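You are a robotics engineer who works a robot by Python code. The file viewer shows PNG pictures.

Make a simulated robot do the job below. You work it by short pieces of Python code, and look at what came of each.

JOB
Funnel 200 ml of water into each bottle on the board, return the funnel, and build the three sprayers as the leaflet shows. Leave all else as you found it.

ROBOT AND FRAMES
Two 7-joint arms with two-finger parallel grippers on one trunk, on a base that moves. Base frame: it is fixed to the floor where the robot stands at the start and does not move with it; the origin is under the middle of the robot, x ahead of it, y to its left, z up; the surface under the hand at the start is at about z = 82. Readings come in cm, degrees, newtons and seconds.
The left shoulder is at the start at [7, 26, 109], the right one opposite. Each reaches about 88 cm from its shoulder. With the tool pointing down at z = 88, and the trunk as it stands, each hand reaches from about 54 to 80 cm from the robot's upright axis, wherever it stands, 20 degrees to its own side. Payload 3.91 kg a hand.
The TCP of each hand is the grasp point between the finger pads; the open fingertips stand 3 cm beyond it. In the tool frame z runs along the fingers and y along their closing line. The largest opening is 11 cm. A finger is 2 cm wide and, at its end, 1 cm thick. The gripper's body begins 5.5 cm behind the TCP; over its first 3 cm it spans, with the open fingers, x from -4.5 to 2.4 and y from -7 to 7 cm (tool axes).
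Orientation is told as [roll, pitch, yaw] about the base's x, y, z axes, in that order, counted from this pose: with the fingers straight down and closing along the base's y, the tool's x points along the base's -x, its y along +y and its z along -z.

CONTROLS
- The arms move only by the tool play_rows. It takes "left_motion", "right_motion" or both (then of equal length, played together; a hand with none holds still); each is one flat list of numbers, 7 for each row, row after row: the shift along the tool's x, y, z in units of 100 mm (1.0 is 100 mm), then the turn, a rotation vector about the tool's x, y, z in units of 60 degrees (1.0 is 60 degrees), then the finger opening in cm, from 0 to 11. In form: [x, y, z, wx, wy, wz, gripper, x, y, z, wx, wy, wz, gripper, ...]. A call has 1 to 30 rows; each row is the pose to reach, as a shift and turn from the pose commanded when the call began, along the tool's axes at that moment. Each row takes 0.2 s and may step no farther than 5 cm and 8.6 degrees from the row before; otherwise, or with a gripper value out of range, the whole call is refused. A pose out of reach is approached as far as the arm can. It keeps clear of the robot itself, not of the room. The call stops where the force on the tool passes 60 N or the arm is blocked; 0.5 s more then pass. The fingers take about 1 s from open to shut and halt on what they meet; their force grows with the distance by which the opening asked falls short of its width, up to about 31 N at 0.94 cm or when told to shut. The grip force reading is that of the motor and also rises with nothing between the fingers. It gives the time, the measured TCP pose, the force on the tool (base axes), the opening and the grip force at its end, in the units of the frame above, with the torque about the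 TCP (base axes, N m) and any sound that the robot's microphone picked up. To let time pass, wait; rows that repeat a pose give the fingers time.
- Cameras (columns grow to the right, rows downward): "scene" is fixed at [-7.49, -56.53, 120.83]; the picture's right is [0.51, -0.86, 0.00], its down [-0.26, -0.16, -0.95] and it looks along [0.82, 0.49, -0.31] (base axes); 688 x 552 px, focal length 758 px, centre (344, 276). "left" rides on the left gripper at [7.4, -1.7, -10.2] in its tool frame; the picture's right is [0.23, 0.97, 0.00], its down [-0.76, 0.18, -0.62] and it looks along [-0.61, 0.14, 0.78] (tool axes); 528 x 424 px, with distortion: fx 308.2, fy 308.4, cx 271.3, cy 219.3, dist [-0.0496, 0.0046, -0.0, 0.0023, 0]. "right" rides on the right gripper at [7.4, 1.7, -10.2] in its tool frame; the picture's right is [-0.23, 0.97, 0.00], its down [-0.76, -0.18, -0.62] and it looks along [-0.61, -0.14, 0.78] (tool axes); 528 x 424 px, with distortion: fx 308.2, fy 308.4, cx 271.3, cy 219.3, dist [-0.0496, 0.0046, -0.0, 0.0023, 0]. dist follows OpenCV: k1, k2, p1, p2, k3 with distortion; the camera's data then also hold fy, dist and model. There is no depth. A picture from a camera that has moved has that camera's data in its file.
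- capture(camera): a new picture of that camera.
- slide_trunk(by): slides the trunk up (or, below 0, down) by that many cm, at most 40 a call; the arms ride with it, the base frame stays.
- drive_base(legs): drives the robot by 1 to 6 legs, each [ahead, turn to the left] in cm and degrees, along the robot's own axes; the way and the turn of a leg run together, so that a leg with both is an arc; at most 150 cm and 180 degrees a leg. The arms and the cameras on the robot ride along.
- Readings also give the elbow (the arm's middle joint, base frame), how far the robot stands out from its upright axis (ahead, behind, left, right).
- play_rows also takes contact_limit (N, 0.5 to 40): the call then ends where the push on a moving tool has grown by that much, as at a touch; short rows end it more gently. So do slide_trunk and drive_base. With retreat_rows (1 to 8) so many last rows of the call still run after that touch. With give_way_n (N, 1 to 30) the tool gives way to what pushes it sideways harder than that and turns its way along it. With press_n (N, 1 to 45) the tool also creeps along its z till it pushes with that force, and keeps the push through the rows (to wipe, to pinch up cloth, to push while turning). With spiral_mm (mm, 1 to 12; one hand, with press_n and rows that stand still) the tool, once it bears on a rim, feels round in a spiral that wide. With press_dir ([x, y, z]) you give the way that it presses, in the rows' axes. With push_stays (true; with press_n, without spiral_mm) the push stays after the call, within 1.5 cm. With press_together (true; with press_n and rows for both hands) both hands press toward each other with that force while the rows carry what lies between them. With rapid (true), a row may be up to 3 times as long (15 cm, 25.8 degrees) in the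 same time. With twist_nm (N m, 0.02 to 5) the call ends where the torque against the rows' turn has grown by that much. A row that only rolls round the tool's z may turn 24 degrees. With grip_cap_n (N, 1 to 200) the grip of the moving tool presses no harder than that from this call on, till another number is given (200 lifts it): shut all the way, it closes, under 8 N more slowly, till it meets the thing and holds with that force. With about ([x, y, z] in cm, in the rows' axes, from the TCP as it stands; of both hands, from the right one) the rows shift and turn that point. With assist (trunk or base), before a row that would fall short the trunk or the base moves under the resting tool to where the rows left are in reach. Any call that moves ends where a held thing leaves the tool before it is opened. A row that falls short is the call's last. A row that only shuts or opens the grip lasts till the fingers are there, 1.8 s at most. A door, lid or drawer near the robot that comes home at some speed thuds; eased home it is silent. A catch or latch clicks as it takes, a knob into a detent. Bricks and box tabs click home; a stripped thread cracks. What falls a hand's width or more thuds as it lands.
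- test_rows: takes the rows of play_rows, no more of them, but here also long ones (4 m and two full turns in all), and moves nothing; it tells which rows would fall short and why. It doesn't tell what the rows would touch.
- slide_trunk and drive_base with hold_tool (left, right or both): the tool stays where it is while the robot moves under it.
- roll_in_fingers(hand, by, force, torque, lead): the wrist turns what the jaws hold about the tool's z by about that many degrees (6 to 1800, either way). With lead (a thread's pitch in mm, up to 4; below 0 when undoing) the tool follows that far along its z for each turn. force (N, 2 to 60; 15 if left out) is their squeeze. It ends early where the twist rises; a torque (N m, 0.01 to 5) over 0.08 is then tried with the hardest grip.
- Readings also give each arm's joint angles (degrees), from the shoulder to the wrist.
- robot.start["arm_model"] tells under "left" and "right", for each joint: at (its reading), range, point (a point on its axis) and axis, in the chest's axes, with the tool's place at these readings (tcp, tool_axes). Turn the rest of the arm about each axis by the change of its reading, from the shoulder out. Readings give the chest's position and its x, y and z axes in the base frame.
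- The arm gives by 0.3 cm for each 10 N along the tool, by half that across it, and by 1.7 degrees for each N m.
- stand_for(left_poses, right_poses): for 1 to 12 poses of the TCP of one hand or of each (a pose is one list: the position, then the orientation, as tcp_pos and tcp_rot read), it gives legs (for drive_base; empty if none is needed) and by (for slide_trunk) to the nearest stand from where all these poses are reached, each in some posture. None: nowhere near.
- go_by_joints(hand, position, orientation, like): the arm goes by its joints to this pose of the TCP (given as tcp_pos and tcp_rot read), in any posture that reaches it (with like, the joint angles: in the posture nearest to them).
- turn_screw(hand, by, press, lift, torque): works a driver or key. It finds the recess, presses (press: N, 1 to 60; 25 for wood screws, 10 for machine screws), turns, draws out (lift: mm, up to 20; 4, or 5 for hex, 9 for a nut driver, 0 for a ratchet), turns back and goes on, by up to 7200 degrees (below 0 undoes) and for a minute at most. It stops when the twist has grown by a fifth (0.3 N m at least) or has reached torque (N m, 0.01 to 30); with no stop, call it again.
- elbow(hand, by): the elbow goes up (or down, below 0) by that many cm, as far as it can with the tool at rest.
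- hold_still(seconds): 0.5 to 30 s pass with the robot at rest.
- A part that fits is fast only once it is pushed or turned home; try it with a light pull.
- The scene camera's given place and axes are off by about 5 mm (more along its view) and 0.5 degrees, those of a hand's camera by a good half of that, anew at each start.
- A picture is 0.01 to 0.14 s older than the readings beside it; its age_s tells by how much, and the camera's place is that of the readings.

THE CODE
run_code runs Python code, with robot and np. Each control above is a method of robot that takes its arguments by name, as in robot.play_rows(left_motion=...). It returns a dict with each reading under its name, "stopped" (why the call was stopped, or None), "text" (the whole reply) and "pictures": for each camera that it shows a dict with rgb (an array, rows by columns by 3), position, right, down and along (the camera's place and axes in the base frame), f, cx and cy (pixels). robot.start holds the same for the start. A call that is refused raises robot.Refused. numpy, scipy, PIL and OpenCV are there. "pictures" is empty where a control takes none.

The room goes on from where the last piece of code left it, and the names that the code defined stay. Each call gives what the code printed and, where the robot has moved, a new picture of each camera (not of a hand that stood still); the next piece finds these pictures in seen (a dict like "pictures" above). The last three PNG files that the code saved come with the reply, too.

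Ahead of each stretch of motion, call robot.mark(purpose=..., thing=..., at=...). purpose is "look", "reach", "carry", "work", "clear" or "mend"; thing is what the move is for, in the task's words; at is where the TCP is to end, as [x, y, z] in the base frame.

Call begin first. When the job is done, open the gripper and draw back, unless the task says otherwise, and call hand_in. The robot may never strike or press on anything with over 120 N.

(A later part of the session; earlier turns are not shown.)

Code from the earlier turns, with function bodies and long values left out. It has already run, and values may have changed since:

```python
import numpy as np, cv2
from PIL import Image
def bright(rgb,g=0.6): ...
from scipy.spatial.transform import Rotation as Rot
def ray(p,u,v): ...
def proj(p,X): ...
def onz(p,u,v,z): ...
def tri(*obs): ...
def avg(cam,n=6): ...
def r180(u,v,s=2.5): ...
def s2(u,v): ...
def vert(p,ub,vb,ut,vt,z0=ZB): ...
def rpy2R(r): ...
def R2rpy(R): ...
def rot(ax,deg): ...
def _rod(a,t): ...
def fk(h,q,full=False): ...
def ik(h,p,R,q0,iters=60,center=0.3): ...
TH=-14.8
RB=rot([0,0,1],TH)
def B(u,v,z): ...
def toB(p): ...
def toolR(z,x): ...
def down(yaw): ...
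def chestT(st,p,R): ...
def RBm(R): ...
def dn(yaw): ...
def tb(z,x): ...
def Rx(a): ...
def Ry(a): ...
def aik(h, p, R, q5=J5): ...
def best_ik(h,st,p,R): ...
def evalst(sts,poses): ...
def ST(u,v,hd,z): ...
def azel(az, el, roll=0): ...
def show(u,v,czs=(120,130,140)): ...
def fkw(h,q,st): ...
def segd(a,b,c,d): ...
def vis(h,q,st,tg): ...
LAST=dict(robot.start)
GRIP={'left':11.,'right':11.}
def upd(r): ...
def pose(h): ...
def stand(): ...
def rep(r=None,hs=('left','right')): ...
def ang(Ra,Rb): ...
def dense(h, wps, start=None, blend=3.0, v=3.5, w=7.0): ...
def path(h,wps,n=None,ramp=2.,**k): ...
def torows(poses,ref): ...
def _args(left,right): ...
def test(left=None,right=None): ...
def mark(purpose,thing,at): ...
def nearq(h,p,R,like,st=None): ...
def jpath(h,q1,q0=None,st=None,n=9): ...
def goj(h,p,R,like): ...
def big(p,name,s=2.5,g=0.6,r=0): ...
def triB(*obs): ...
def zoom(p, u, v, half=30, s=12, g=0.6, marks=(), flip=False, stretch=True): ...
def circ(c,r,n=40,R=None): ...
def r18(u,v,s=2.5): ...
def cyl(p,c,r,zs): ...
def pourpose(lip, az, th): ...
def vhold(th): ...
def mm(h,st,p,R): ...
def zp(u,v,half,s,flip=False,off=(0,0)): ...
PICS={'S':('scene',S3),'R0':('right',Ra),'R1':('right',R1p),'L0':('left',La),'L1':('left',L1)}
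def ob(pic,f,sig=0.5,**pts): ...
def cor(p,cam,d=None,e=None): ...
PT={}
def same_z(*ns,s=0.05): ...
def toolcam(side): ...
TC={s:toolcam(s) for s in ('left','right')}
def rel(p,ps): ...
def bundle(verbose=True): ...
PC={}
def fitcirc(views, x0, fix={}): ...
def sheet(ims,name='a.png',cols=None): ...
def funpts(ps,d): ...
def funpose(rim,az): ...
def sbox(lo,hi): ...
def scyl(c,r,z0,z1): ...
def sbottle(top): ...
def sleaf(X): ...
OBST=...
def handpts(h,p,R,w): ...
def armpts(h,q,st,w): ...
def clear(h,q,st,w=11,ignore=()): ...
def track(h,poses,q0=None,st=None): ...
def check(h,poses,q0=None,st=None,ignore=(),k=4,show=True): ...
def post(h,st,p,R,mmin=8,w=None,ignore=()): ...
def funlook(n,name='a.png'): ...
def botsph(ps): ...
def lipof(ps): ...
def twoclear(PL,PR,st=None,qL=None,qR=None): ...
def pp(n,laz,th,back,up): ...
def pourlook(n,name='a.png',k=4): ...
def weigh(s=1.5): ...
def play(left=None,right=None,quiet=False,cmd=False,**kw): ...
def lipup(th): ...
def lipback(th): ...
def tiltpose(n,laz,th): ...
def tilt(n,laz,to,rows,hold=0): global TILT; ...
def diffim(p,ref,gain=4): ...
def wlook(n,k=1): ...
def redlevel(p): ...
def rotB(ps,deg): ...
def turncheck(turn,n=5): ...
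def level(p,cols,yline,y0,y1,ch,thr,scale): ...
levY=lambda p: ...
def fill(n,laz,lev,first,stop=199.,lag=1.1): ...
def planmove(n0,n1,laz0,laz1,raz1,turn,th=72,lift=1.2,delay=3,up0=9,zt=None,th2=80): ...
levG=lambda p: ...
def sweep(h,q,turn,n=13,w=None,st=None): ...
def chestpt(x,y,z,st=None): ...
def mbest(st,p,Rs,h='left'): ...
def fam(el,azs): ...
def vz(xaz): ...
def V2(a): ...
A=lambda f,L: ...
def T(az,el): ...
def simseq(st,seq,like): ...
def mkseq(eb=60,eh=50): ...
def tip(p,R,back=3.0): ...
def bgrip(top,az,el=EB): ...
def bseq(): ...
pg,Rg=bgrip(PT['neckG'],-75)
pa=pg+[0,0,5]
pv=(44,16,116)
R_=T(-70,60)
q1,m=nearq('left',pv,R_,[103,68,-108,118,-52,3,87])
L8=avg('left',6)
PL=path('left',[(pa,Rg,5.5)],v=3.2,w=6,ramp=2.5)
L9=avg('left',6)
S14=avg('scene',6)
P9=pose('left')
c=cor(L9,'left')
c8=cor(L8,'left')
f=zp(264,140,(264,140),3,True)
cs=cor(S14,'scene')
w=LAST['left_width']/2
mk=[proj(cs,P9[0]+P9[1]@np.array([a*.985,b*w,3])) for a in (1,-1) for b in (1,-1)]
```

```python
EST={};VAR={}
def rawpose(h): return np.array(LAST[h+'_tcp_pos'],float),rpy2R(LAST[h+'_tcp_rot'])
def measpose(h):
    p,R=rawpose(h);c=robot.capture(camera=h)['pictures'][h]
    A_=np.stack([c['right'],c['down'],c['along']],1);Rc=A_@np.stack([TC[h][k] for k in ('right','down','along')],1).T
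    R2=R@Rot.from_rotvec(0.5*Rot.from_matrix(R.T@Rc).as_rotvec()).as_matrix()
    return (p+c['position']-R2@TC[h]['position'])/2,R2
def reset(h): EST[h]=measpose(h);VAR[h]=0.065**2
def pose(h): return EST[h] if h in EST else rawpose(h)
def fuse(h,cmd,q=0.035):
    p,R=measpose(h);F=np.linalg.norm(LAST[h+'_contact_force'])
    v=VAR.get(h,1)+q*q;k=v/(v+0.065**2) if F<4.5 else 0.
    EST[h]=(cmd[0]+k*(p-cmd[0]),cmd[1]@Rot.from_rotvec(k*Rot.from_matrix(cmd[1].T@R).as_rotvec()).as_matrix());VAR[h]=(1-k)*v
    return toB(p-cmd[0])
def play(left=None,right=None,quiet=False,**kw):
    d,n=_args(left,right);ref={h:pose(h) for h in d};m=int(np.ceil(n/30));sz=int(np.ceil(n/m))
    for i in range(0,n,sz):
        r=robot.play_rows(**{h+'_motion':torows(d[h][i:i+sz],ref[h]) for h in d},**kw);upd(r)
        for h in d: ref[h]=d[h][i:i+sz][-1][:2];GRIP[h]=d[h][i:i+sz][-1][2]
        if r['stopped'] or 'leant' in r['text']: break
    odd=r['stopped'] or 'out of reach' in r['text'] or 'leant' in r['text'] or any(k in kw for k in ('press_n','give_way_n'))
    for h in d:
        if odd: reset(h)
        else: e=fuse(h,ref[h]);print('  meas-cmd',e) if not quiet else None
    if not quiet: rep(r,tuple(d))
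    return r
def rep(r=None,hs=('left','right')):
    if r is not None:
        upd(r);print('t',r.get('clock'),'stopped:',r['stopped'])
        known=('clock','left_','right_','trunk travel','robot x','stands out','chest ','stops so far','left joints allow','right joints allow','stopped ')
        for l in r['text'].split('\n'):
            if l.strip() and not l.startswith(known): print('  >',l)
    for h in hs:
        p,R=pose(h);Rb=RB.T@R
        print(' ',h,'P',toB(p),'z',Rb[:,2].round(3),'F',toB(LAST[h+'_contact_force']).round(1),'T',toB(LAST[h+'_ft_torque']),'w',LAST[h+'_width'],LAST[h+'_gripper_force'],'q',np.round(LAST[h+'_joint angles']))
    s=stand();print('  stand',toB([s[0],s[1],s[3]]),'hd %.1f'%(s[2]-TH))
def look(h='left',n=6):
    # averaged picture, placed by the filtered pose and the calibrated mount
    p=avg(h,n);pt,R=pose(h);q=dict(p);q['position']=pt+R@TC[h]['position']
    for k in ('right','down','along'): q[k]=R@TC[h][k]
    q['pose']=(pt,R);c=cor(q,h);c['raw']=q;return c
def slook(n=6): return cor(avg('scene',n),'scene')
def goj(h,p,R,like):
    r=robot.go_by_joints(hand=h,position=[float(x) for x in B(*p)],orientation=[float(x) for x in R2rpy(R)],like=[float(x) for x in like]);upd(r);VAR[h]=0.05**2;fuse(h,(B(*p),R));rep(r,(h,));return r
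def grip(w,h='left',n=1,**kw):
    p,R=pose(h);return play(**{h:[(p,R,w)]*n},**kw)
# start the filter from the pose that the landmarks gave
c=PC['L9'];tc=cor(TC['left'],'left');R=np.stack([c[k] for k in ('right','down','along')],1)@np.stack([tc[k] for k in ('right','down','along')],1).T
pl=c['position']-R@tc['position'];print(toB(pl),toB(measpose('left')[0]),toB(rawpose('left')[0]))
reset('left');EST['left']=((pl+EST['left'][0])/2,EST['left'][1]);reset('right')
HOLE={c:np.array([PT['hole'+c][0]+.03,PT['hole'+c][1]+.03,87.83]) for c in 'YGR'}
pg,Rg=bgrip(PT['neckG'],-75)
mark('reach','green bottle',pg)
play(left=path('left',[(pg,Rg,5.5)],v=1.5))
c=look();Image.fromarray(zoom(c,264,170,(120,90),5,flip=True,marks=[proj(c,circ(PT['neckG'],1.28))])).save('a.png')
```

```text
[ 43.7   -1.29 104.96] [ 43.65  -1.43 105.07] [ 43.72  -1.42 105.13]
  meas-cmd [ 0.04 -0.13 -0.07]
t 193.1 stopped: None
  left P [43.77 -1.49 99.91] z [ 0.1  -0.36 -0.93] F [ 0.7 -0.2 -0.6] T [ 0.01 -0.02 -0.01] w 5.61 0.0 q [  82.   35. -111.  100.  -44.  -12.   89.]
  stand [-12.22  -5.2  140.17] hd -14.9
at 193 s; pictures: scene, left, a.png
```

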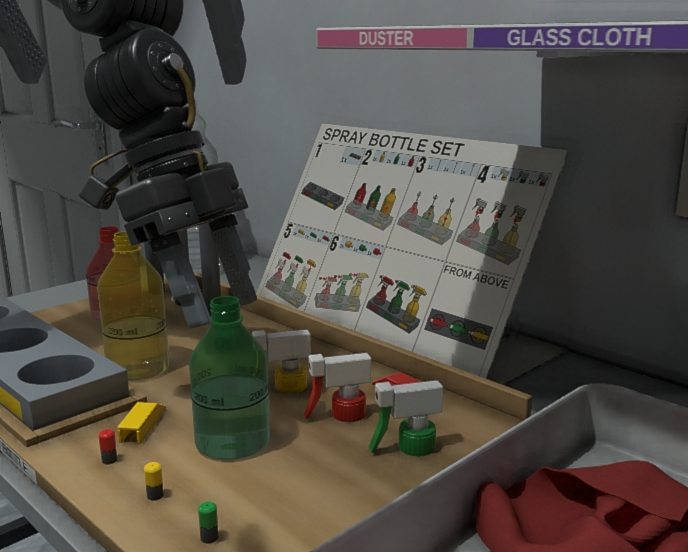

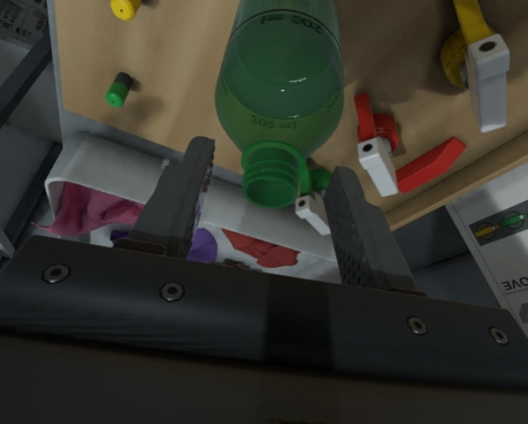

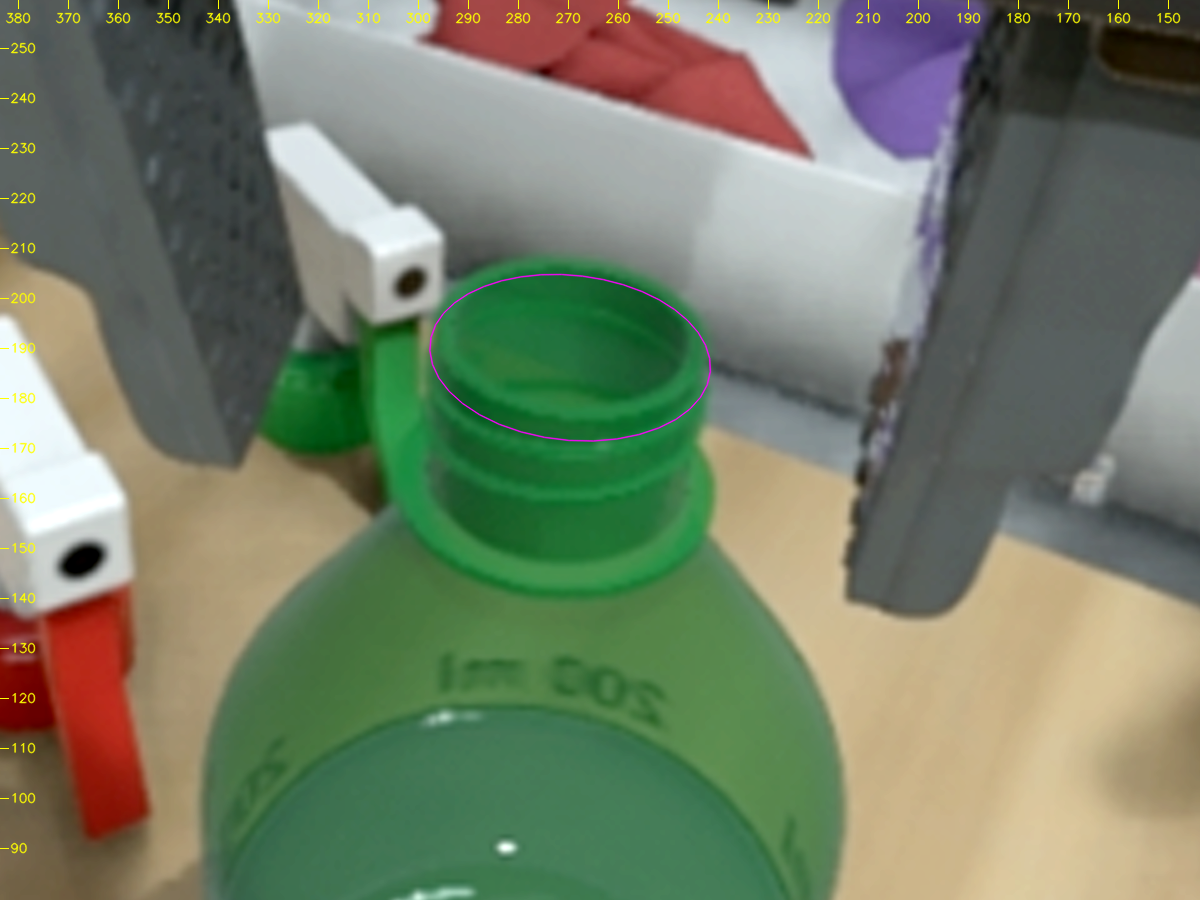

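```python
pl=look('left');pr=look('right');ps=slook()
sheet([big(pl) if False else cv2.resize(bright(pl['rgb'],0.7),None,fx=1.6,fy=1.6,interpolation=cv2.INTER_CUBIC),cv2.resize(bright(pr['rgb'],0.7),None,fx=1.6,fy=1.6,interpolation=cv2.INTER_CUBIC)],'a.png')
sheet([cv2.resize(bright(ps['rgb'],0.8),None,fx=2,fy=2,interpolation=cv2.INTER_CUBIC)],'b.png')
rep()
```

```text
a.png offsets [(0, 0), (849, 0)]
  left P [43.77 -1.49 99.91] z [ 0.1  -0.36 -0.93] F [ 0.7 -0.2 -0.6] T [ 0.01 -0.02 -0.01] w 5.61 0.0 q [  82.   35. -111.  100.  -44.  -12.   89.]
  right P [ 28.18 -16.8  121.65] z [ 0.49  0.41 -0.77] F [ 0.5  0.4 -0.1] T [-0.01  0.03  0.01] w 11.02 0.1 q [101.  19. -96. 137. -61. -30. 148.]
  stand [-12.22  -5.2  140.17] hd -14.9
at 193 s; pictures: a.png, b.png
```

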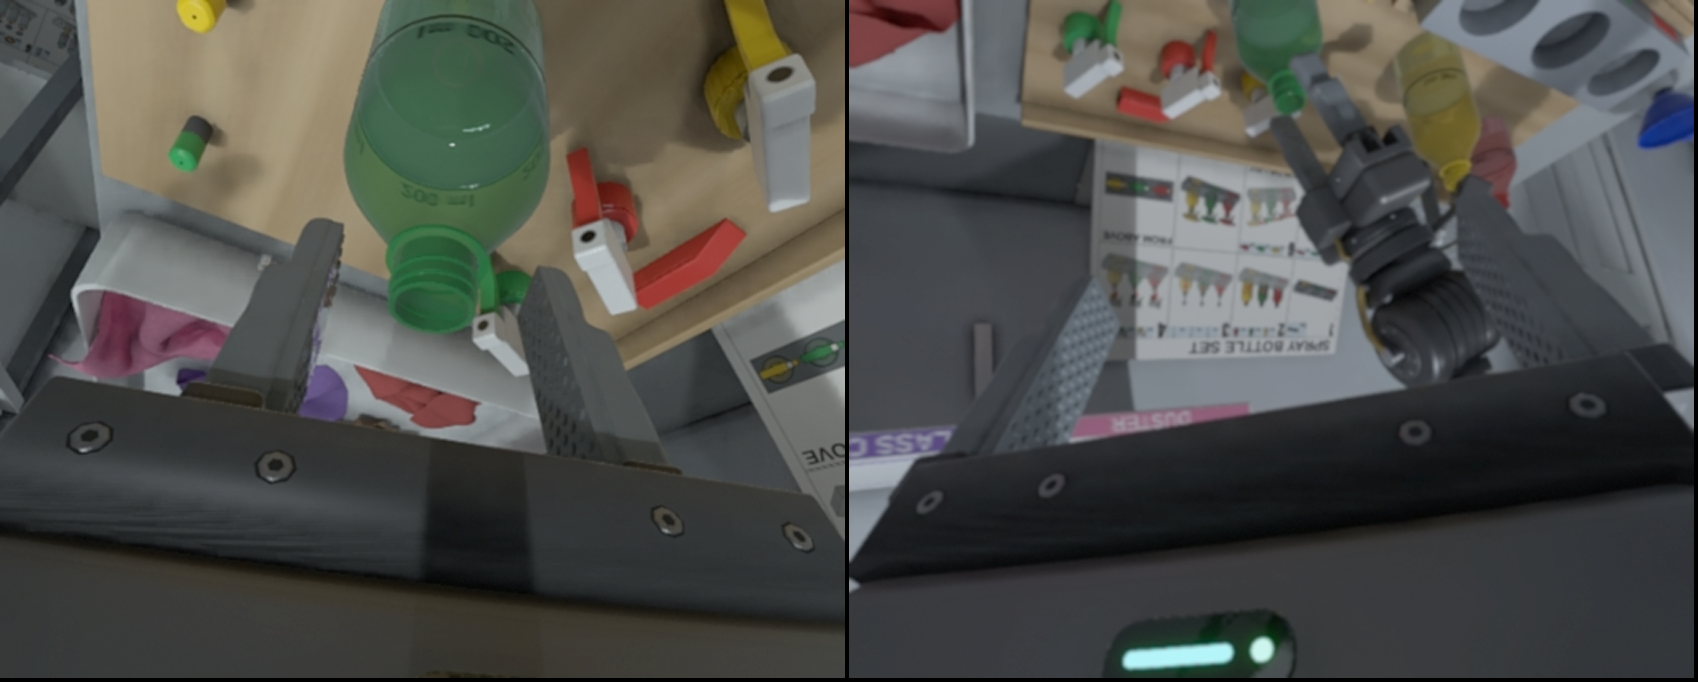

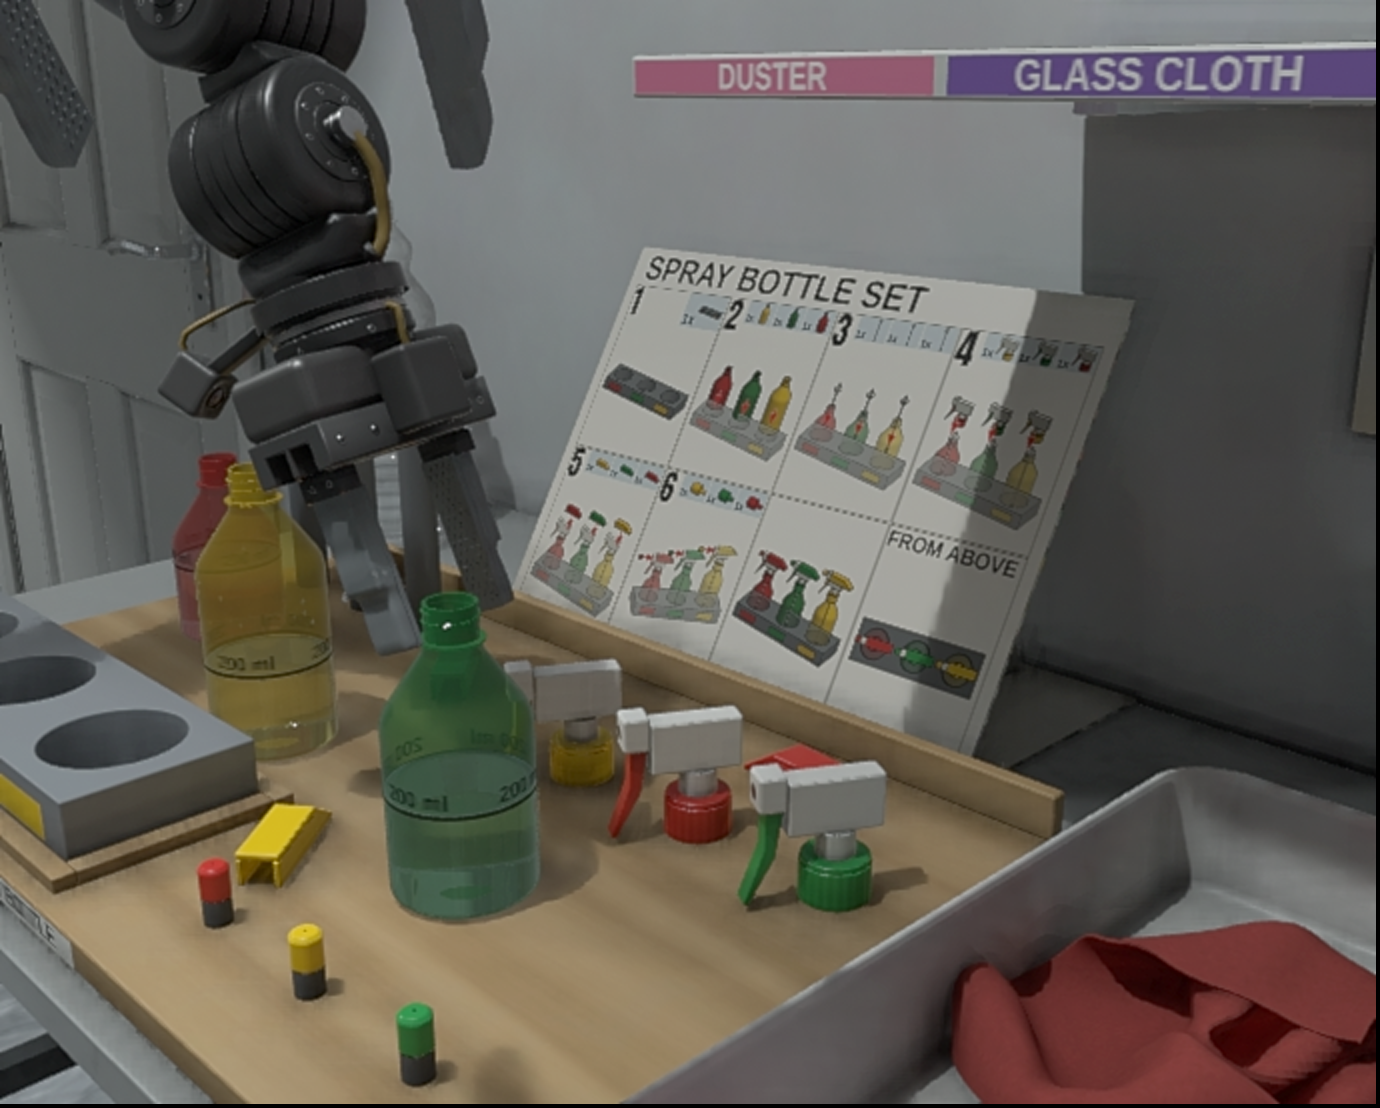

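```python
P0=toB(pose('left')[0]);Rg=T(-75,68)
offG=P0-np.array(PT['neckG']);print(offG)
over=np.array([HOLE['G'][0],HOLE['G'][1],PT['neckG'][2]+5.2])+offG
mark('reach','green bottle',P0)
r=grip(0.)
w=LAST['left_width'];print('width',w)
if 2.0<w<3.0:
    mark('carry','green bottle',over-[0,0,4.55])
    ps=path('left',[(P0+[0,0,5.2],Rg,0,0.6),(np.array([36,8,PT['neckG'][2]+5.3])+offG,Rg,0),(over,Rg,0)],v=3.0,ramp=3,blend=2.0)
    check('left',ps,ignore=('botG',))
    # lift first and make sure that the bottle came along
    r=play(left=ps)
pl=look('left')
sheet([cv2.resize(bright(pl['rgb'],0.7),None,fx=2,fy=2,interpolation=cv2.INTER_CUBIC)],'a.png')
```

```text
[-0.27  1.01  1.64]
  meas-cmd [ 0.08  0.01 -0.07]
t 194.5 stopped: None
  left P [43.81 -1.49 99.88] z [ 0.1  -0.36 -0.93] F [0.  0.  0.4] T [-0.01 -0.   -0.01] w 2.62 24.3 q [  82.   36. -111.  100.  -43.  -11.   89.]
  stand [-12.24  -5.21 140.17] hd -14.9
width 2.62
 check left 17 rows margin 18 jump 5 end q [  92.   86. -116.  117.  -50.    1.   57.] elbow [ 16.  53. 139.] | finger/botY 3.1@10, finger/headY 6.8@0, finger/headR 7.5@0, body/shelf 7.6@3
  meas-cmd [ 0.1   0.09 -0.19]
t 198.3 stopped: None
  left P [ 35.57  29.73 105.03] z [ 0.1  -0.36 -0.93] F [-0.4  0.4 -2.3] T [0.02 0.01 0.  ] w 2.62 24.6 q [  92.   86. -115.  117.  -50.    2.   57.]
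  stand [-12.37  -5.07 139.79] hd -14.9
at 198 s; pictures: scene, left, a.png
```

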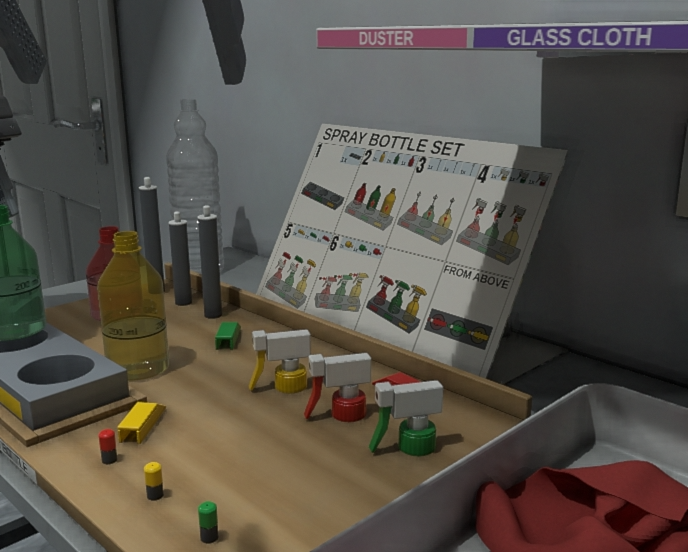

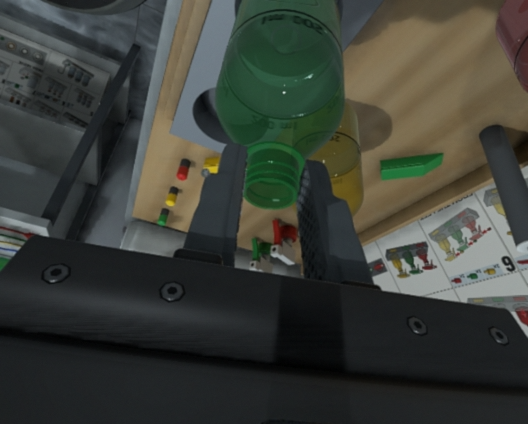

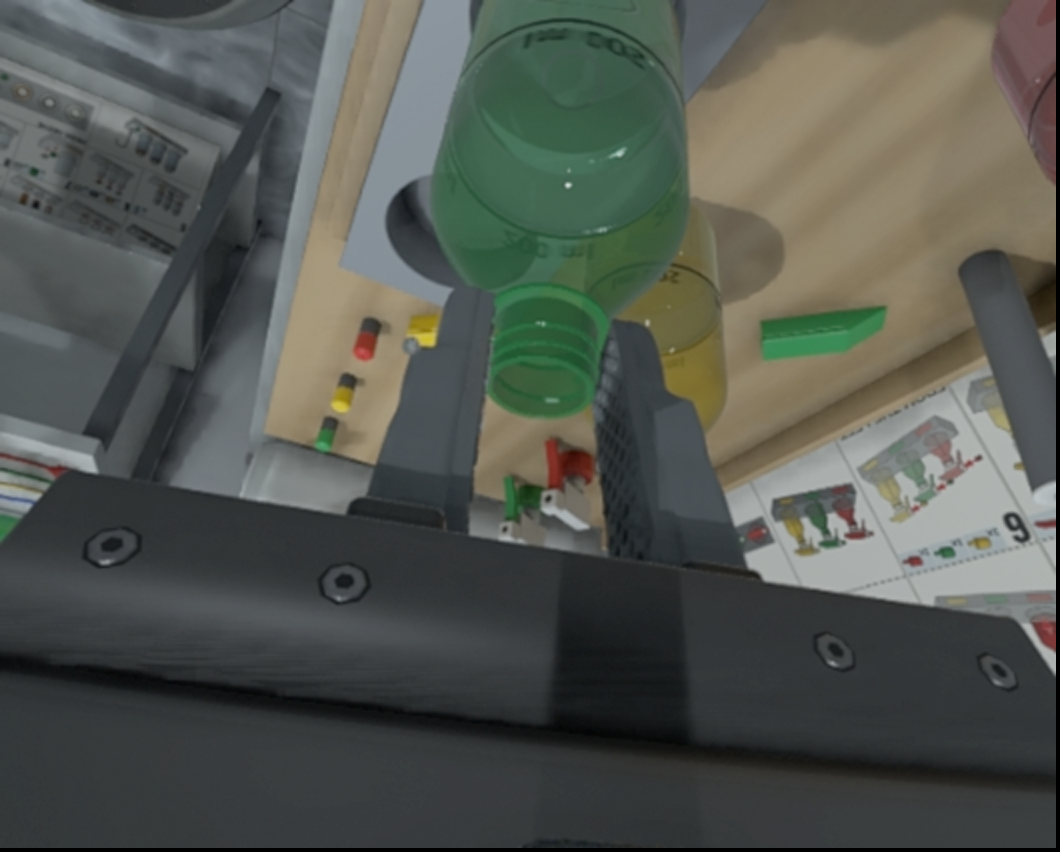

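```python
ps=slook();pr=look('right')
top=toB(pose('left')[0])-offG;print(top)
def marks_b(p,top,H,hole):
    return [proj(p,circ(hole,3.83)),proj(p,circ([top[0],top[1],top[2]-H],3.6)),proj(p,circ(top,1.28)),proj(p,circ([top[0],top[1],top[2]-H+6.0],3.6))]
H=PT['neckG'][2]-83.9
sheet([zoom(pl,285,60,(90,60),5,marks=marks_b(pl,top,H,HOLE['G'])),zoom(pl,285,60,(90,60),5),zoom(ps,45,290,(45,90),5,marks=marks_b(ps,top,H,HOLE['G'])),zoom(ps,45,290,(45,90),5)],'a.png',2)
c=proj(pr,B(*HOLE['G']));print(c)
sheet([zoom(pr,c[0],max(c[1],50),(70,60),6,marks=marks_b(pr,top,H,HOLE['G'])),zoom(pr,c[0],max(c[1],50),(70,60),6)],'b.png')
```

```text
[ 35.84  28.71 103.39]
a.png offsets [(0, 0), (904, 0), (0, 604), (454, 604)]
[451.14  24.76]
b.png offsets [(0, 0), (844, 0)]
at 198 s; pictures: a.png, b.png
```

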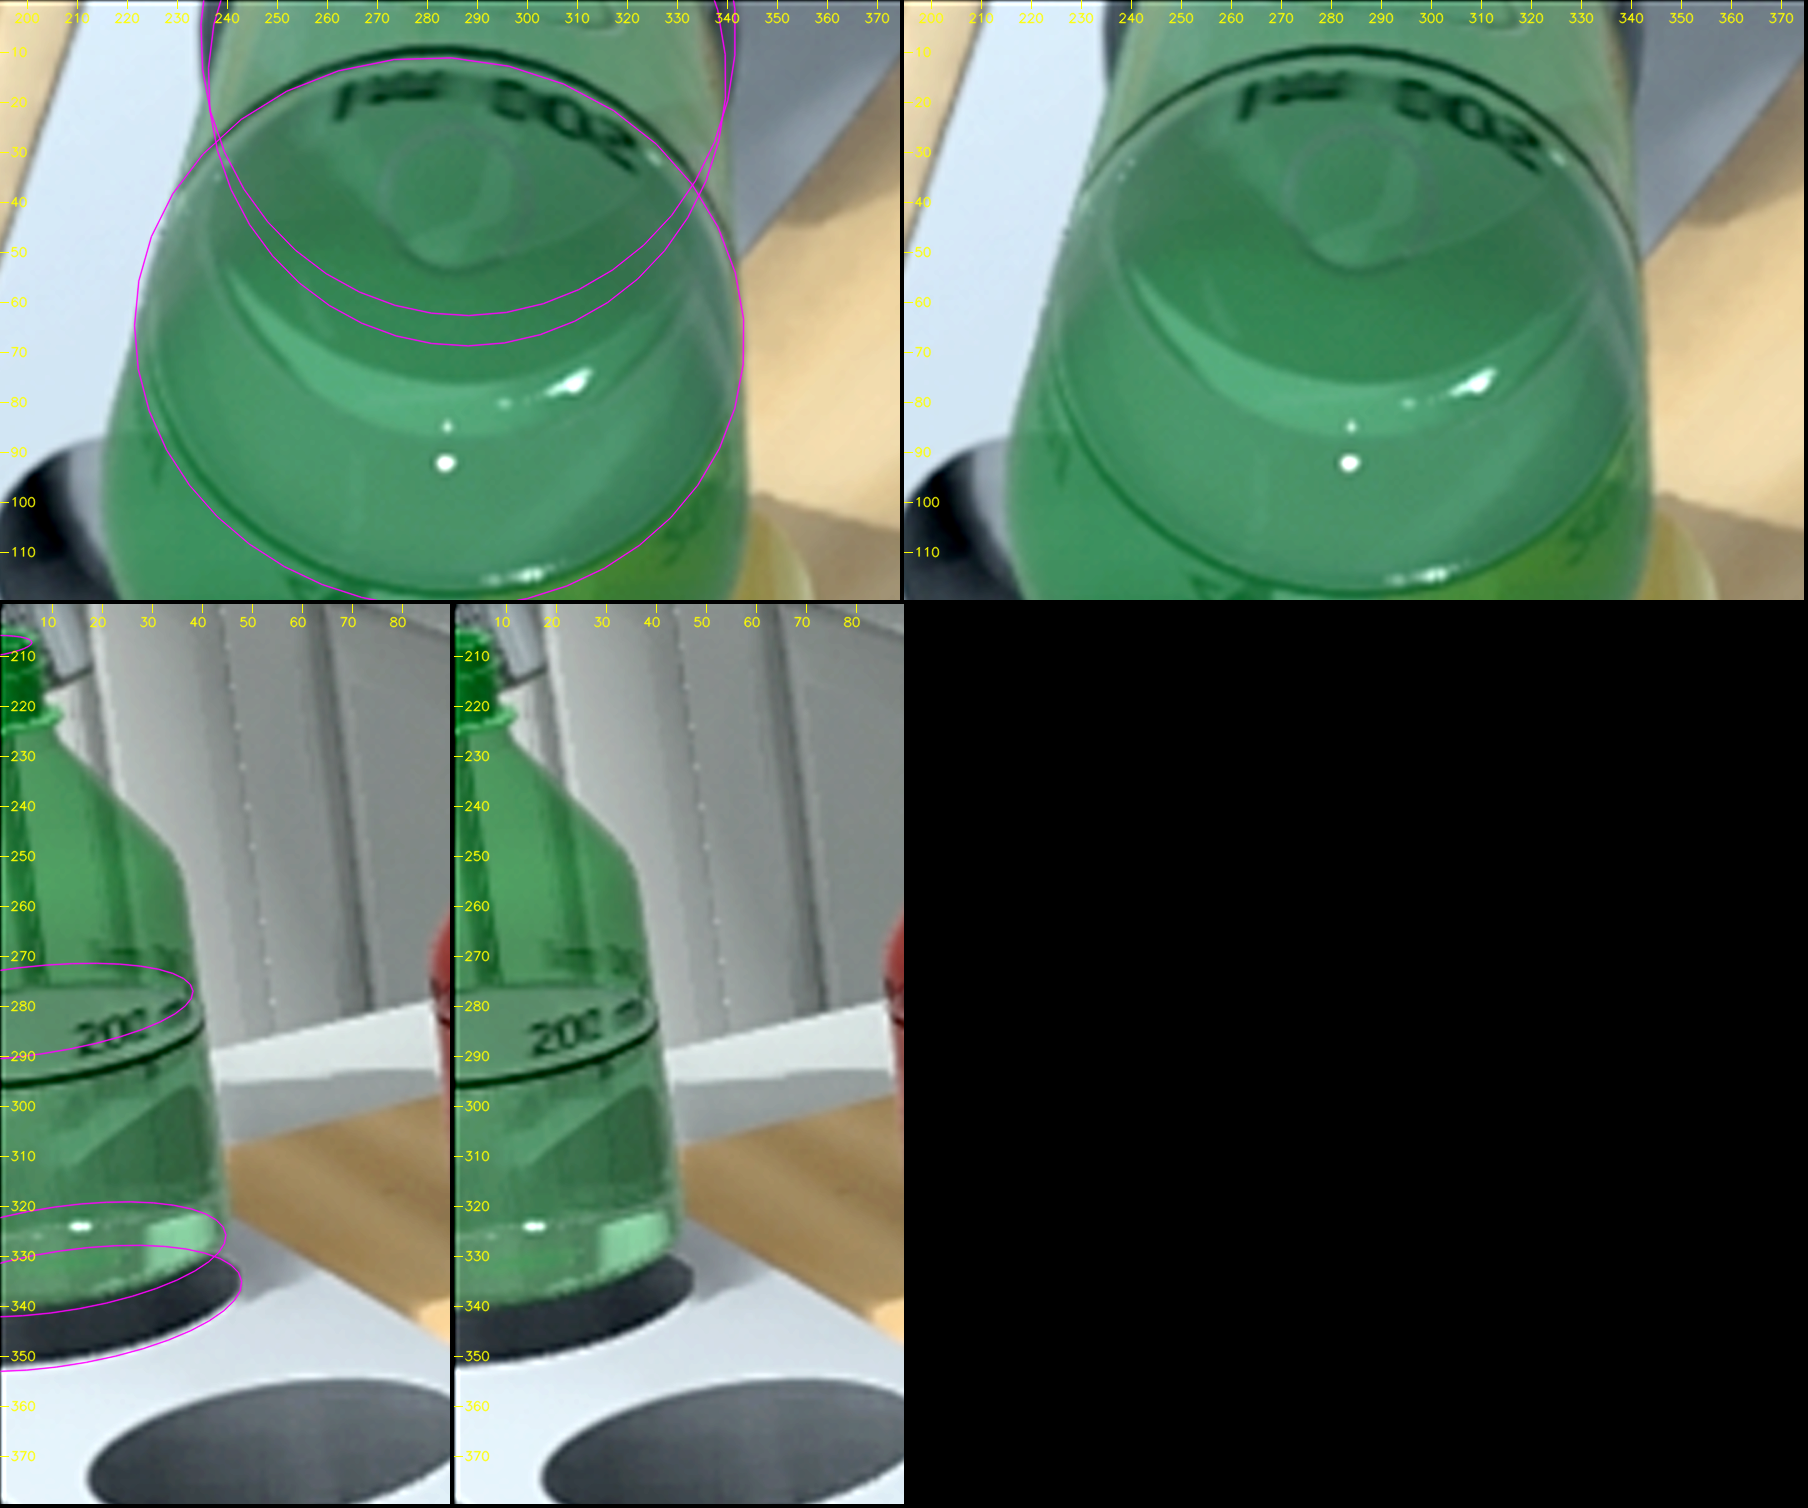

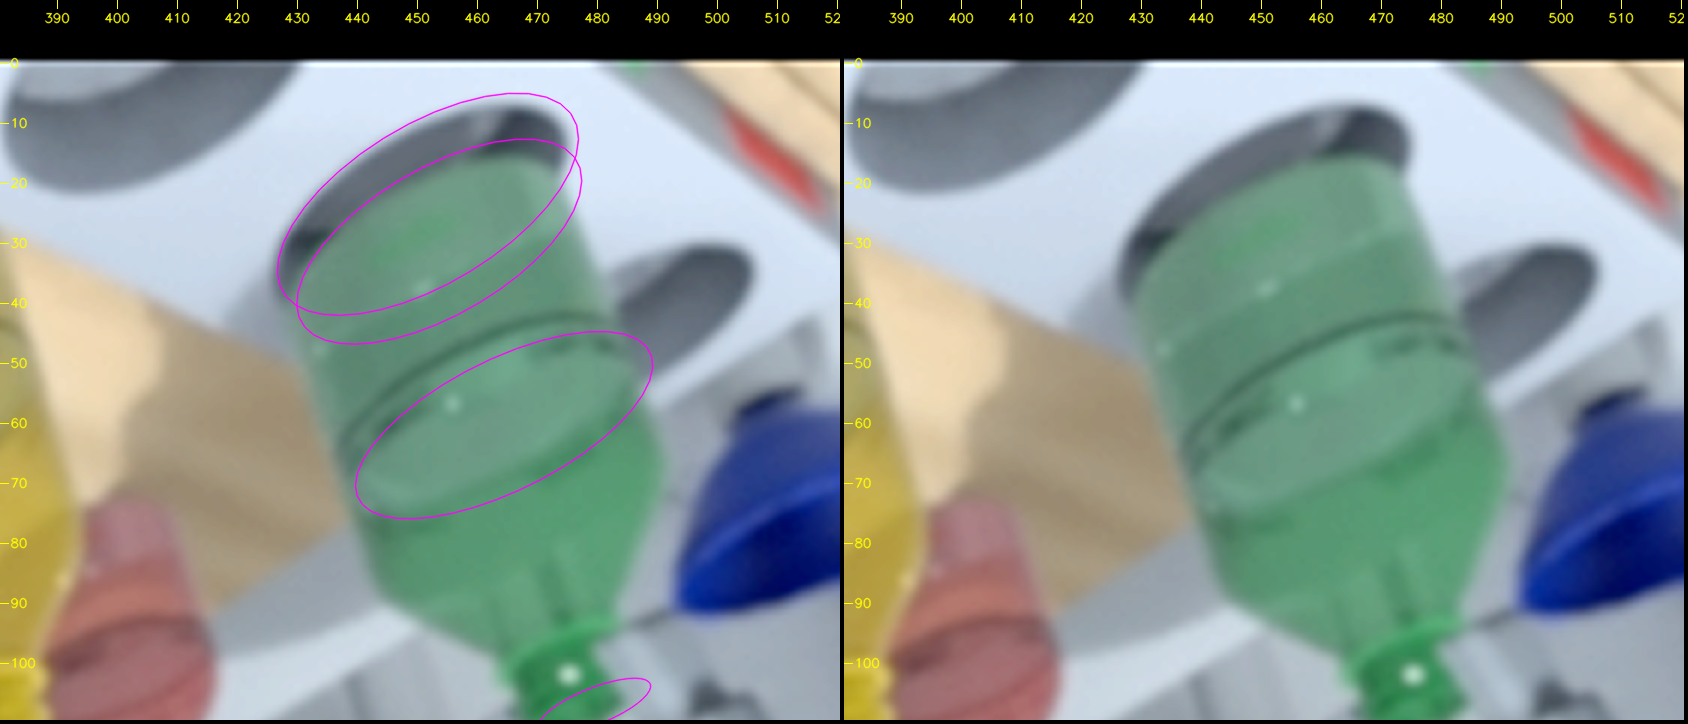

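```python
P1=toB(pose('left')[0]);tgt=np.array([HOLE['G'][0]-0.07,HOLE['G'][1],98.92])+offG
mark('carry','green bottle',tgt)
ps=path('left',[([tgt[0],tgt[1],P1[2]-0.9],Rg,0),(tgt+[0,0,0.6],Rg,0),(tgt-[0,0,0.35],Rg,0,0.4)],v=0.55,ramp=1,blend=0.3)
r=play(left=ps,contact_limit=4)
print(toB(pose('left')[0])-offG)
```

```text
t 201.5 stopped: stopped in row 13 (left hand): the force on the tool changed by as much as was asked; the commanded pose now lies on the row's line, as far along as the tool got
  left P [ 35.5   29.71 100.43] z [ 0.1  -0.37 -0.93] F [ 0.1  0.5 -2.2] T [ 0.02  0.01 -0.02] w 2.62 24.1 q [  85.   83. -118.  113.  -40.   -0.   54.]
  stand [-12.35  -5.03 139.79] hd -14.9
[35.76 28.7  98.79]
at 202 s; pictures: scene, left
```

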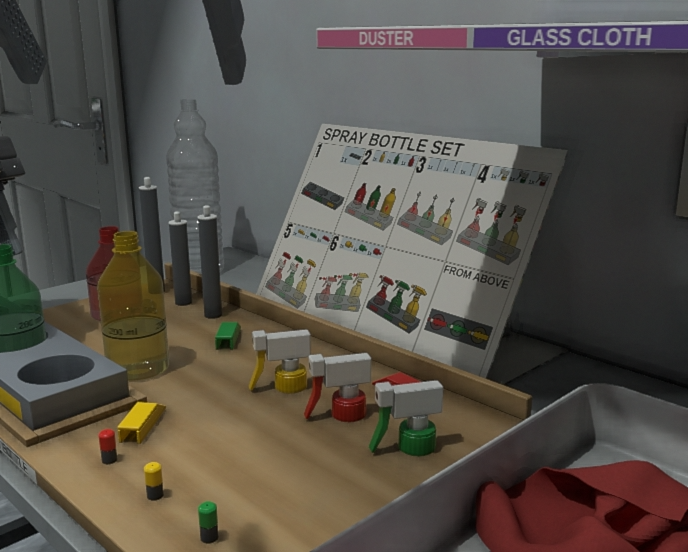

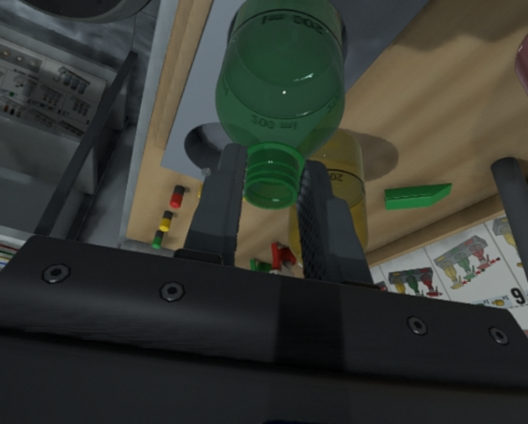

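```python
P1=toB(pose('left')[0]);Rg=T(-75,68)
TOP={'G':P1-offG-[0,0,0.05]}
OBST['botG']=sbottle(TOP['G'])
pY,RY=bgrip(PT['neckY'],-75);print(pY)
mark('clear','green bottle',P1+[0,0,3])
Rn=pose('left')[1]
ps=[(B(*(P1-[0,0,0.08])),Rn,0.)]+[(B(*(P1-[0,0,0.08])),Rn,5.5)]
r=play(left=ps,quiet=True);print(LAST['left_width'])
mark('reach','yellow bottle',pY)
ps=path('left',[(P1+[0,0,4.2],Rg,5.5),(pY+[-0.6,2.0,2.8],RY,5.5),(pY,RY,5.5,0.5)],v=3.0,ramp=2)
check('left',ps)
r=play(left=ps)
pl=look('left')
c=proj(pl,B(*PT['neckY']))
sheet([zoom(pl,c[0],c[1]-20,(90,70),6,marks=[proj(pl,circ(PT['neckY'],1.28)),proj(pl,circ(np.array(PT['neckY'])-[0,0,1.7],1.59))])],'a.png')
```

```text
[ 45.79  20.04 102.07]
5.52
 check left 10 rows margin 29 jump 4 end q [  86.   63. -113.  101.  -44.    3.   66.] elbow [ 28.  45. 137.] | finger/botY 1.1@8, finger/botG 1.1@0, body/botY 7.0@9, body/botG 7.4@0
  meas-cmd [ 0.14 -0.11 -0.16]
t 204.8 stopped: None
  left P [ 45.85  19.99 101.99] z [ 0.09 -0.36 -0.93] F [-0.   0.5  0.2] T [-0.    0.01  0.03] w 5.52 0.0 q [  86.   63. -112.  100.  -45.    3.   65.]
  stand [-12.39  -5.07 139.76] hd -14.9
at 205 s; pictures: scene, left, a.png
```

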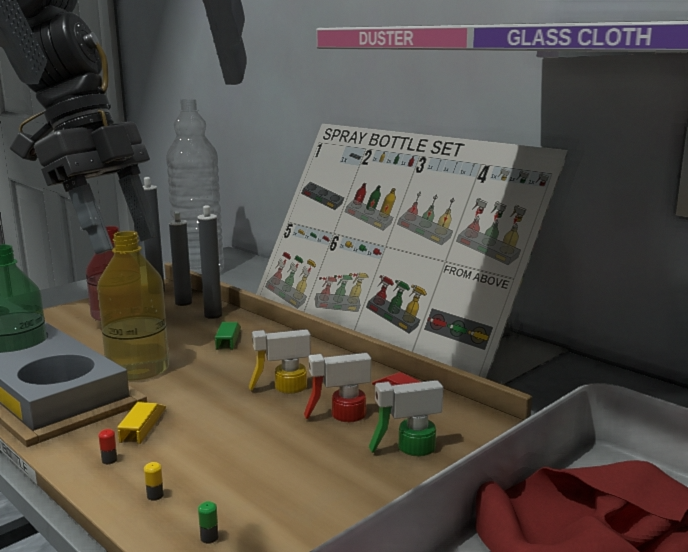

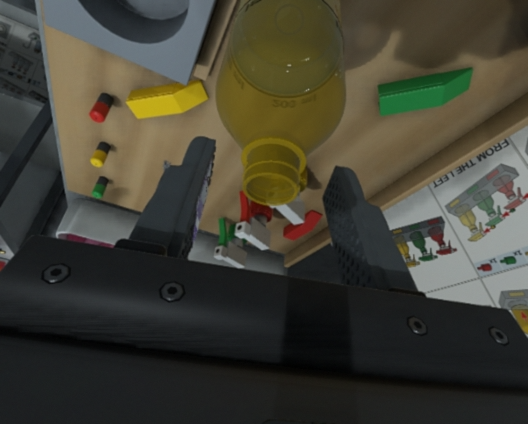

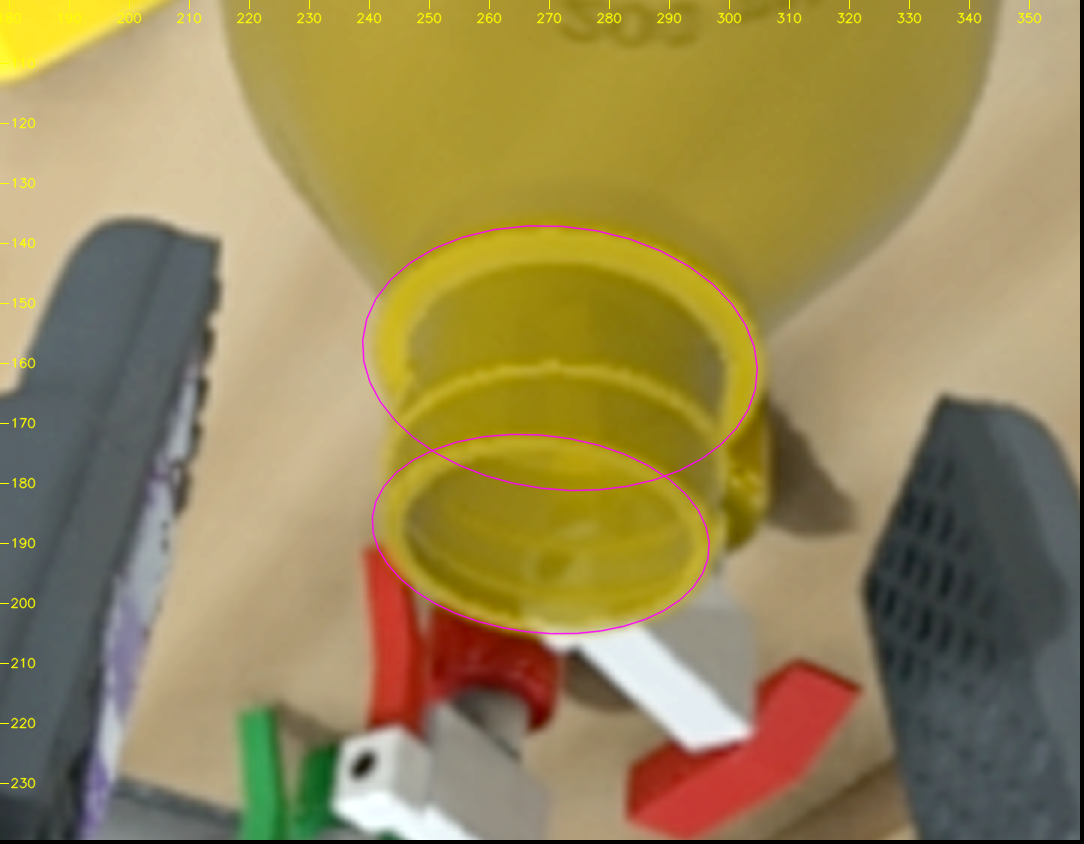

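```python
def inhand(top,h='left',centre=True):
    p,R=pose(h);t=R.T@(B(*top)-p)
    if centre: t[1]=0
    return t
def tcp_for(top,R,t): return np.array(top,float)-RB.T@(R@t)
def held(t,h='left'):
    p,R=pose(h);return toB(p+R@t)
tY=inhand(PT['neckY']);print(tY,inhand(PT['neckY'],centre=False))
P0=toB(pose('left')[0])
mark('reach','yellow bottle',P0)
r=grip(0.,quiet=True)
w=LAST['left_width'];print('width',w)
R2=T(-85,68)
if 2.0<w<3.0:
    over=tcp_for([HOLE['Y'][0]-0.05,HOLE['Y'][1],PT['neckY'][2]+5.1],R2,tY)
    mark('carry','yellow bottle',over-[0,0,4.55])
    ps=path('left',[(P0+[0,0,5.6],RY,0,0.7),(over,R2,0)],v=2.4,ramp=3,blend=1.2)
    check('left',ps,ignore=('botY',))
    r=play(left=ps)
pl=look('left');ps_=slook();pr=look('right')
top=held(tY);print(top);H=PT['neckY'][2]-83.9
c=proj(ps_,B(*HOLE['Y']));c2=proj(pr,B(*HOLE['Y']))
sheet([zoom(pl,285,45,(90,45),5,marks=marks_b(pl,top,H,HOLE['Y'])[:2]),zoom(pl,285,45,(90,45),5),zoom(ps_,c[0],c[1]-10,(55,35),8,marks=marks_b(ps_,top,H,HOLE['Y'])[:2]),zoom(pr,c2[0],35,(55,35),8,marks=marks_b(pr,top,H,HOLE['Y'])[:2])],'a.png',2)
```

```text
[-0.38  0.    1.89] [-0.38 -0.04  1.89]
width 2.62
 check left 11 rows margin 20 jump 4 end q [  92.   71. -112.  124.  -52.   -3.   69.] elbow [ 25.  48. 139.] | finger/botG 9.0@0, body/botG 9.2@0, cam/botG 9.3@0, finger/tube3 10.4@0
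  meas-cmd [-0.02  0.1  -0.15]
t 208.6 stopped: None
  left P [ 35.63  18.31 107.03] z [ 0.03 -0.37 -0.93] F [-0.1 -0.7 -2.1] T [0.04 0.03 0.02] w 2.62 24.3 q [  91.   71. -111.  124.  -52.   -4.   69.]
  stand [-12.37  -5.08 139.78] hd -14.9
[ 35.72  17.25 105.42]
a.png offsets [(0, 0), (904, 0), (0, 454), (884, 454)]
at 209 s; pictures: scene, left, a.png
```

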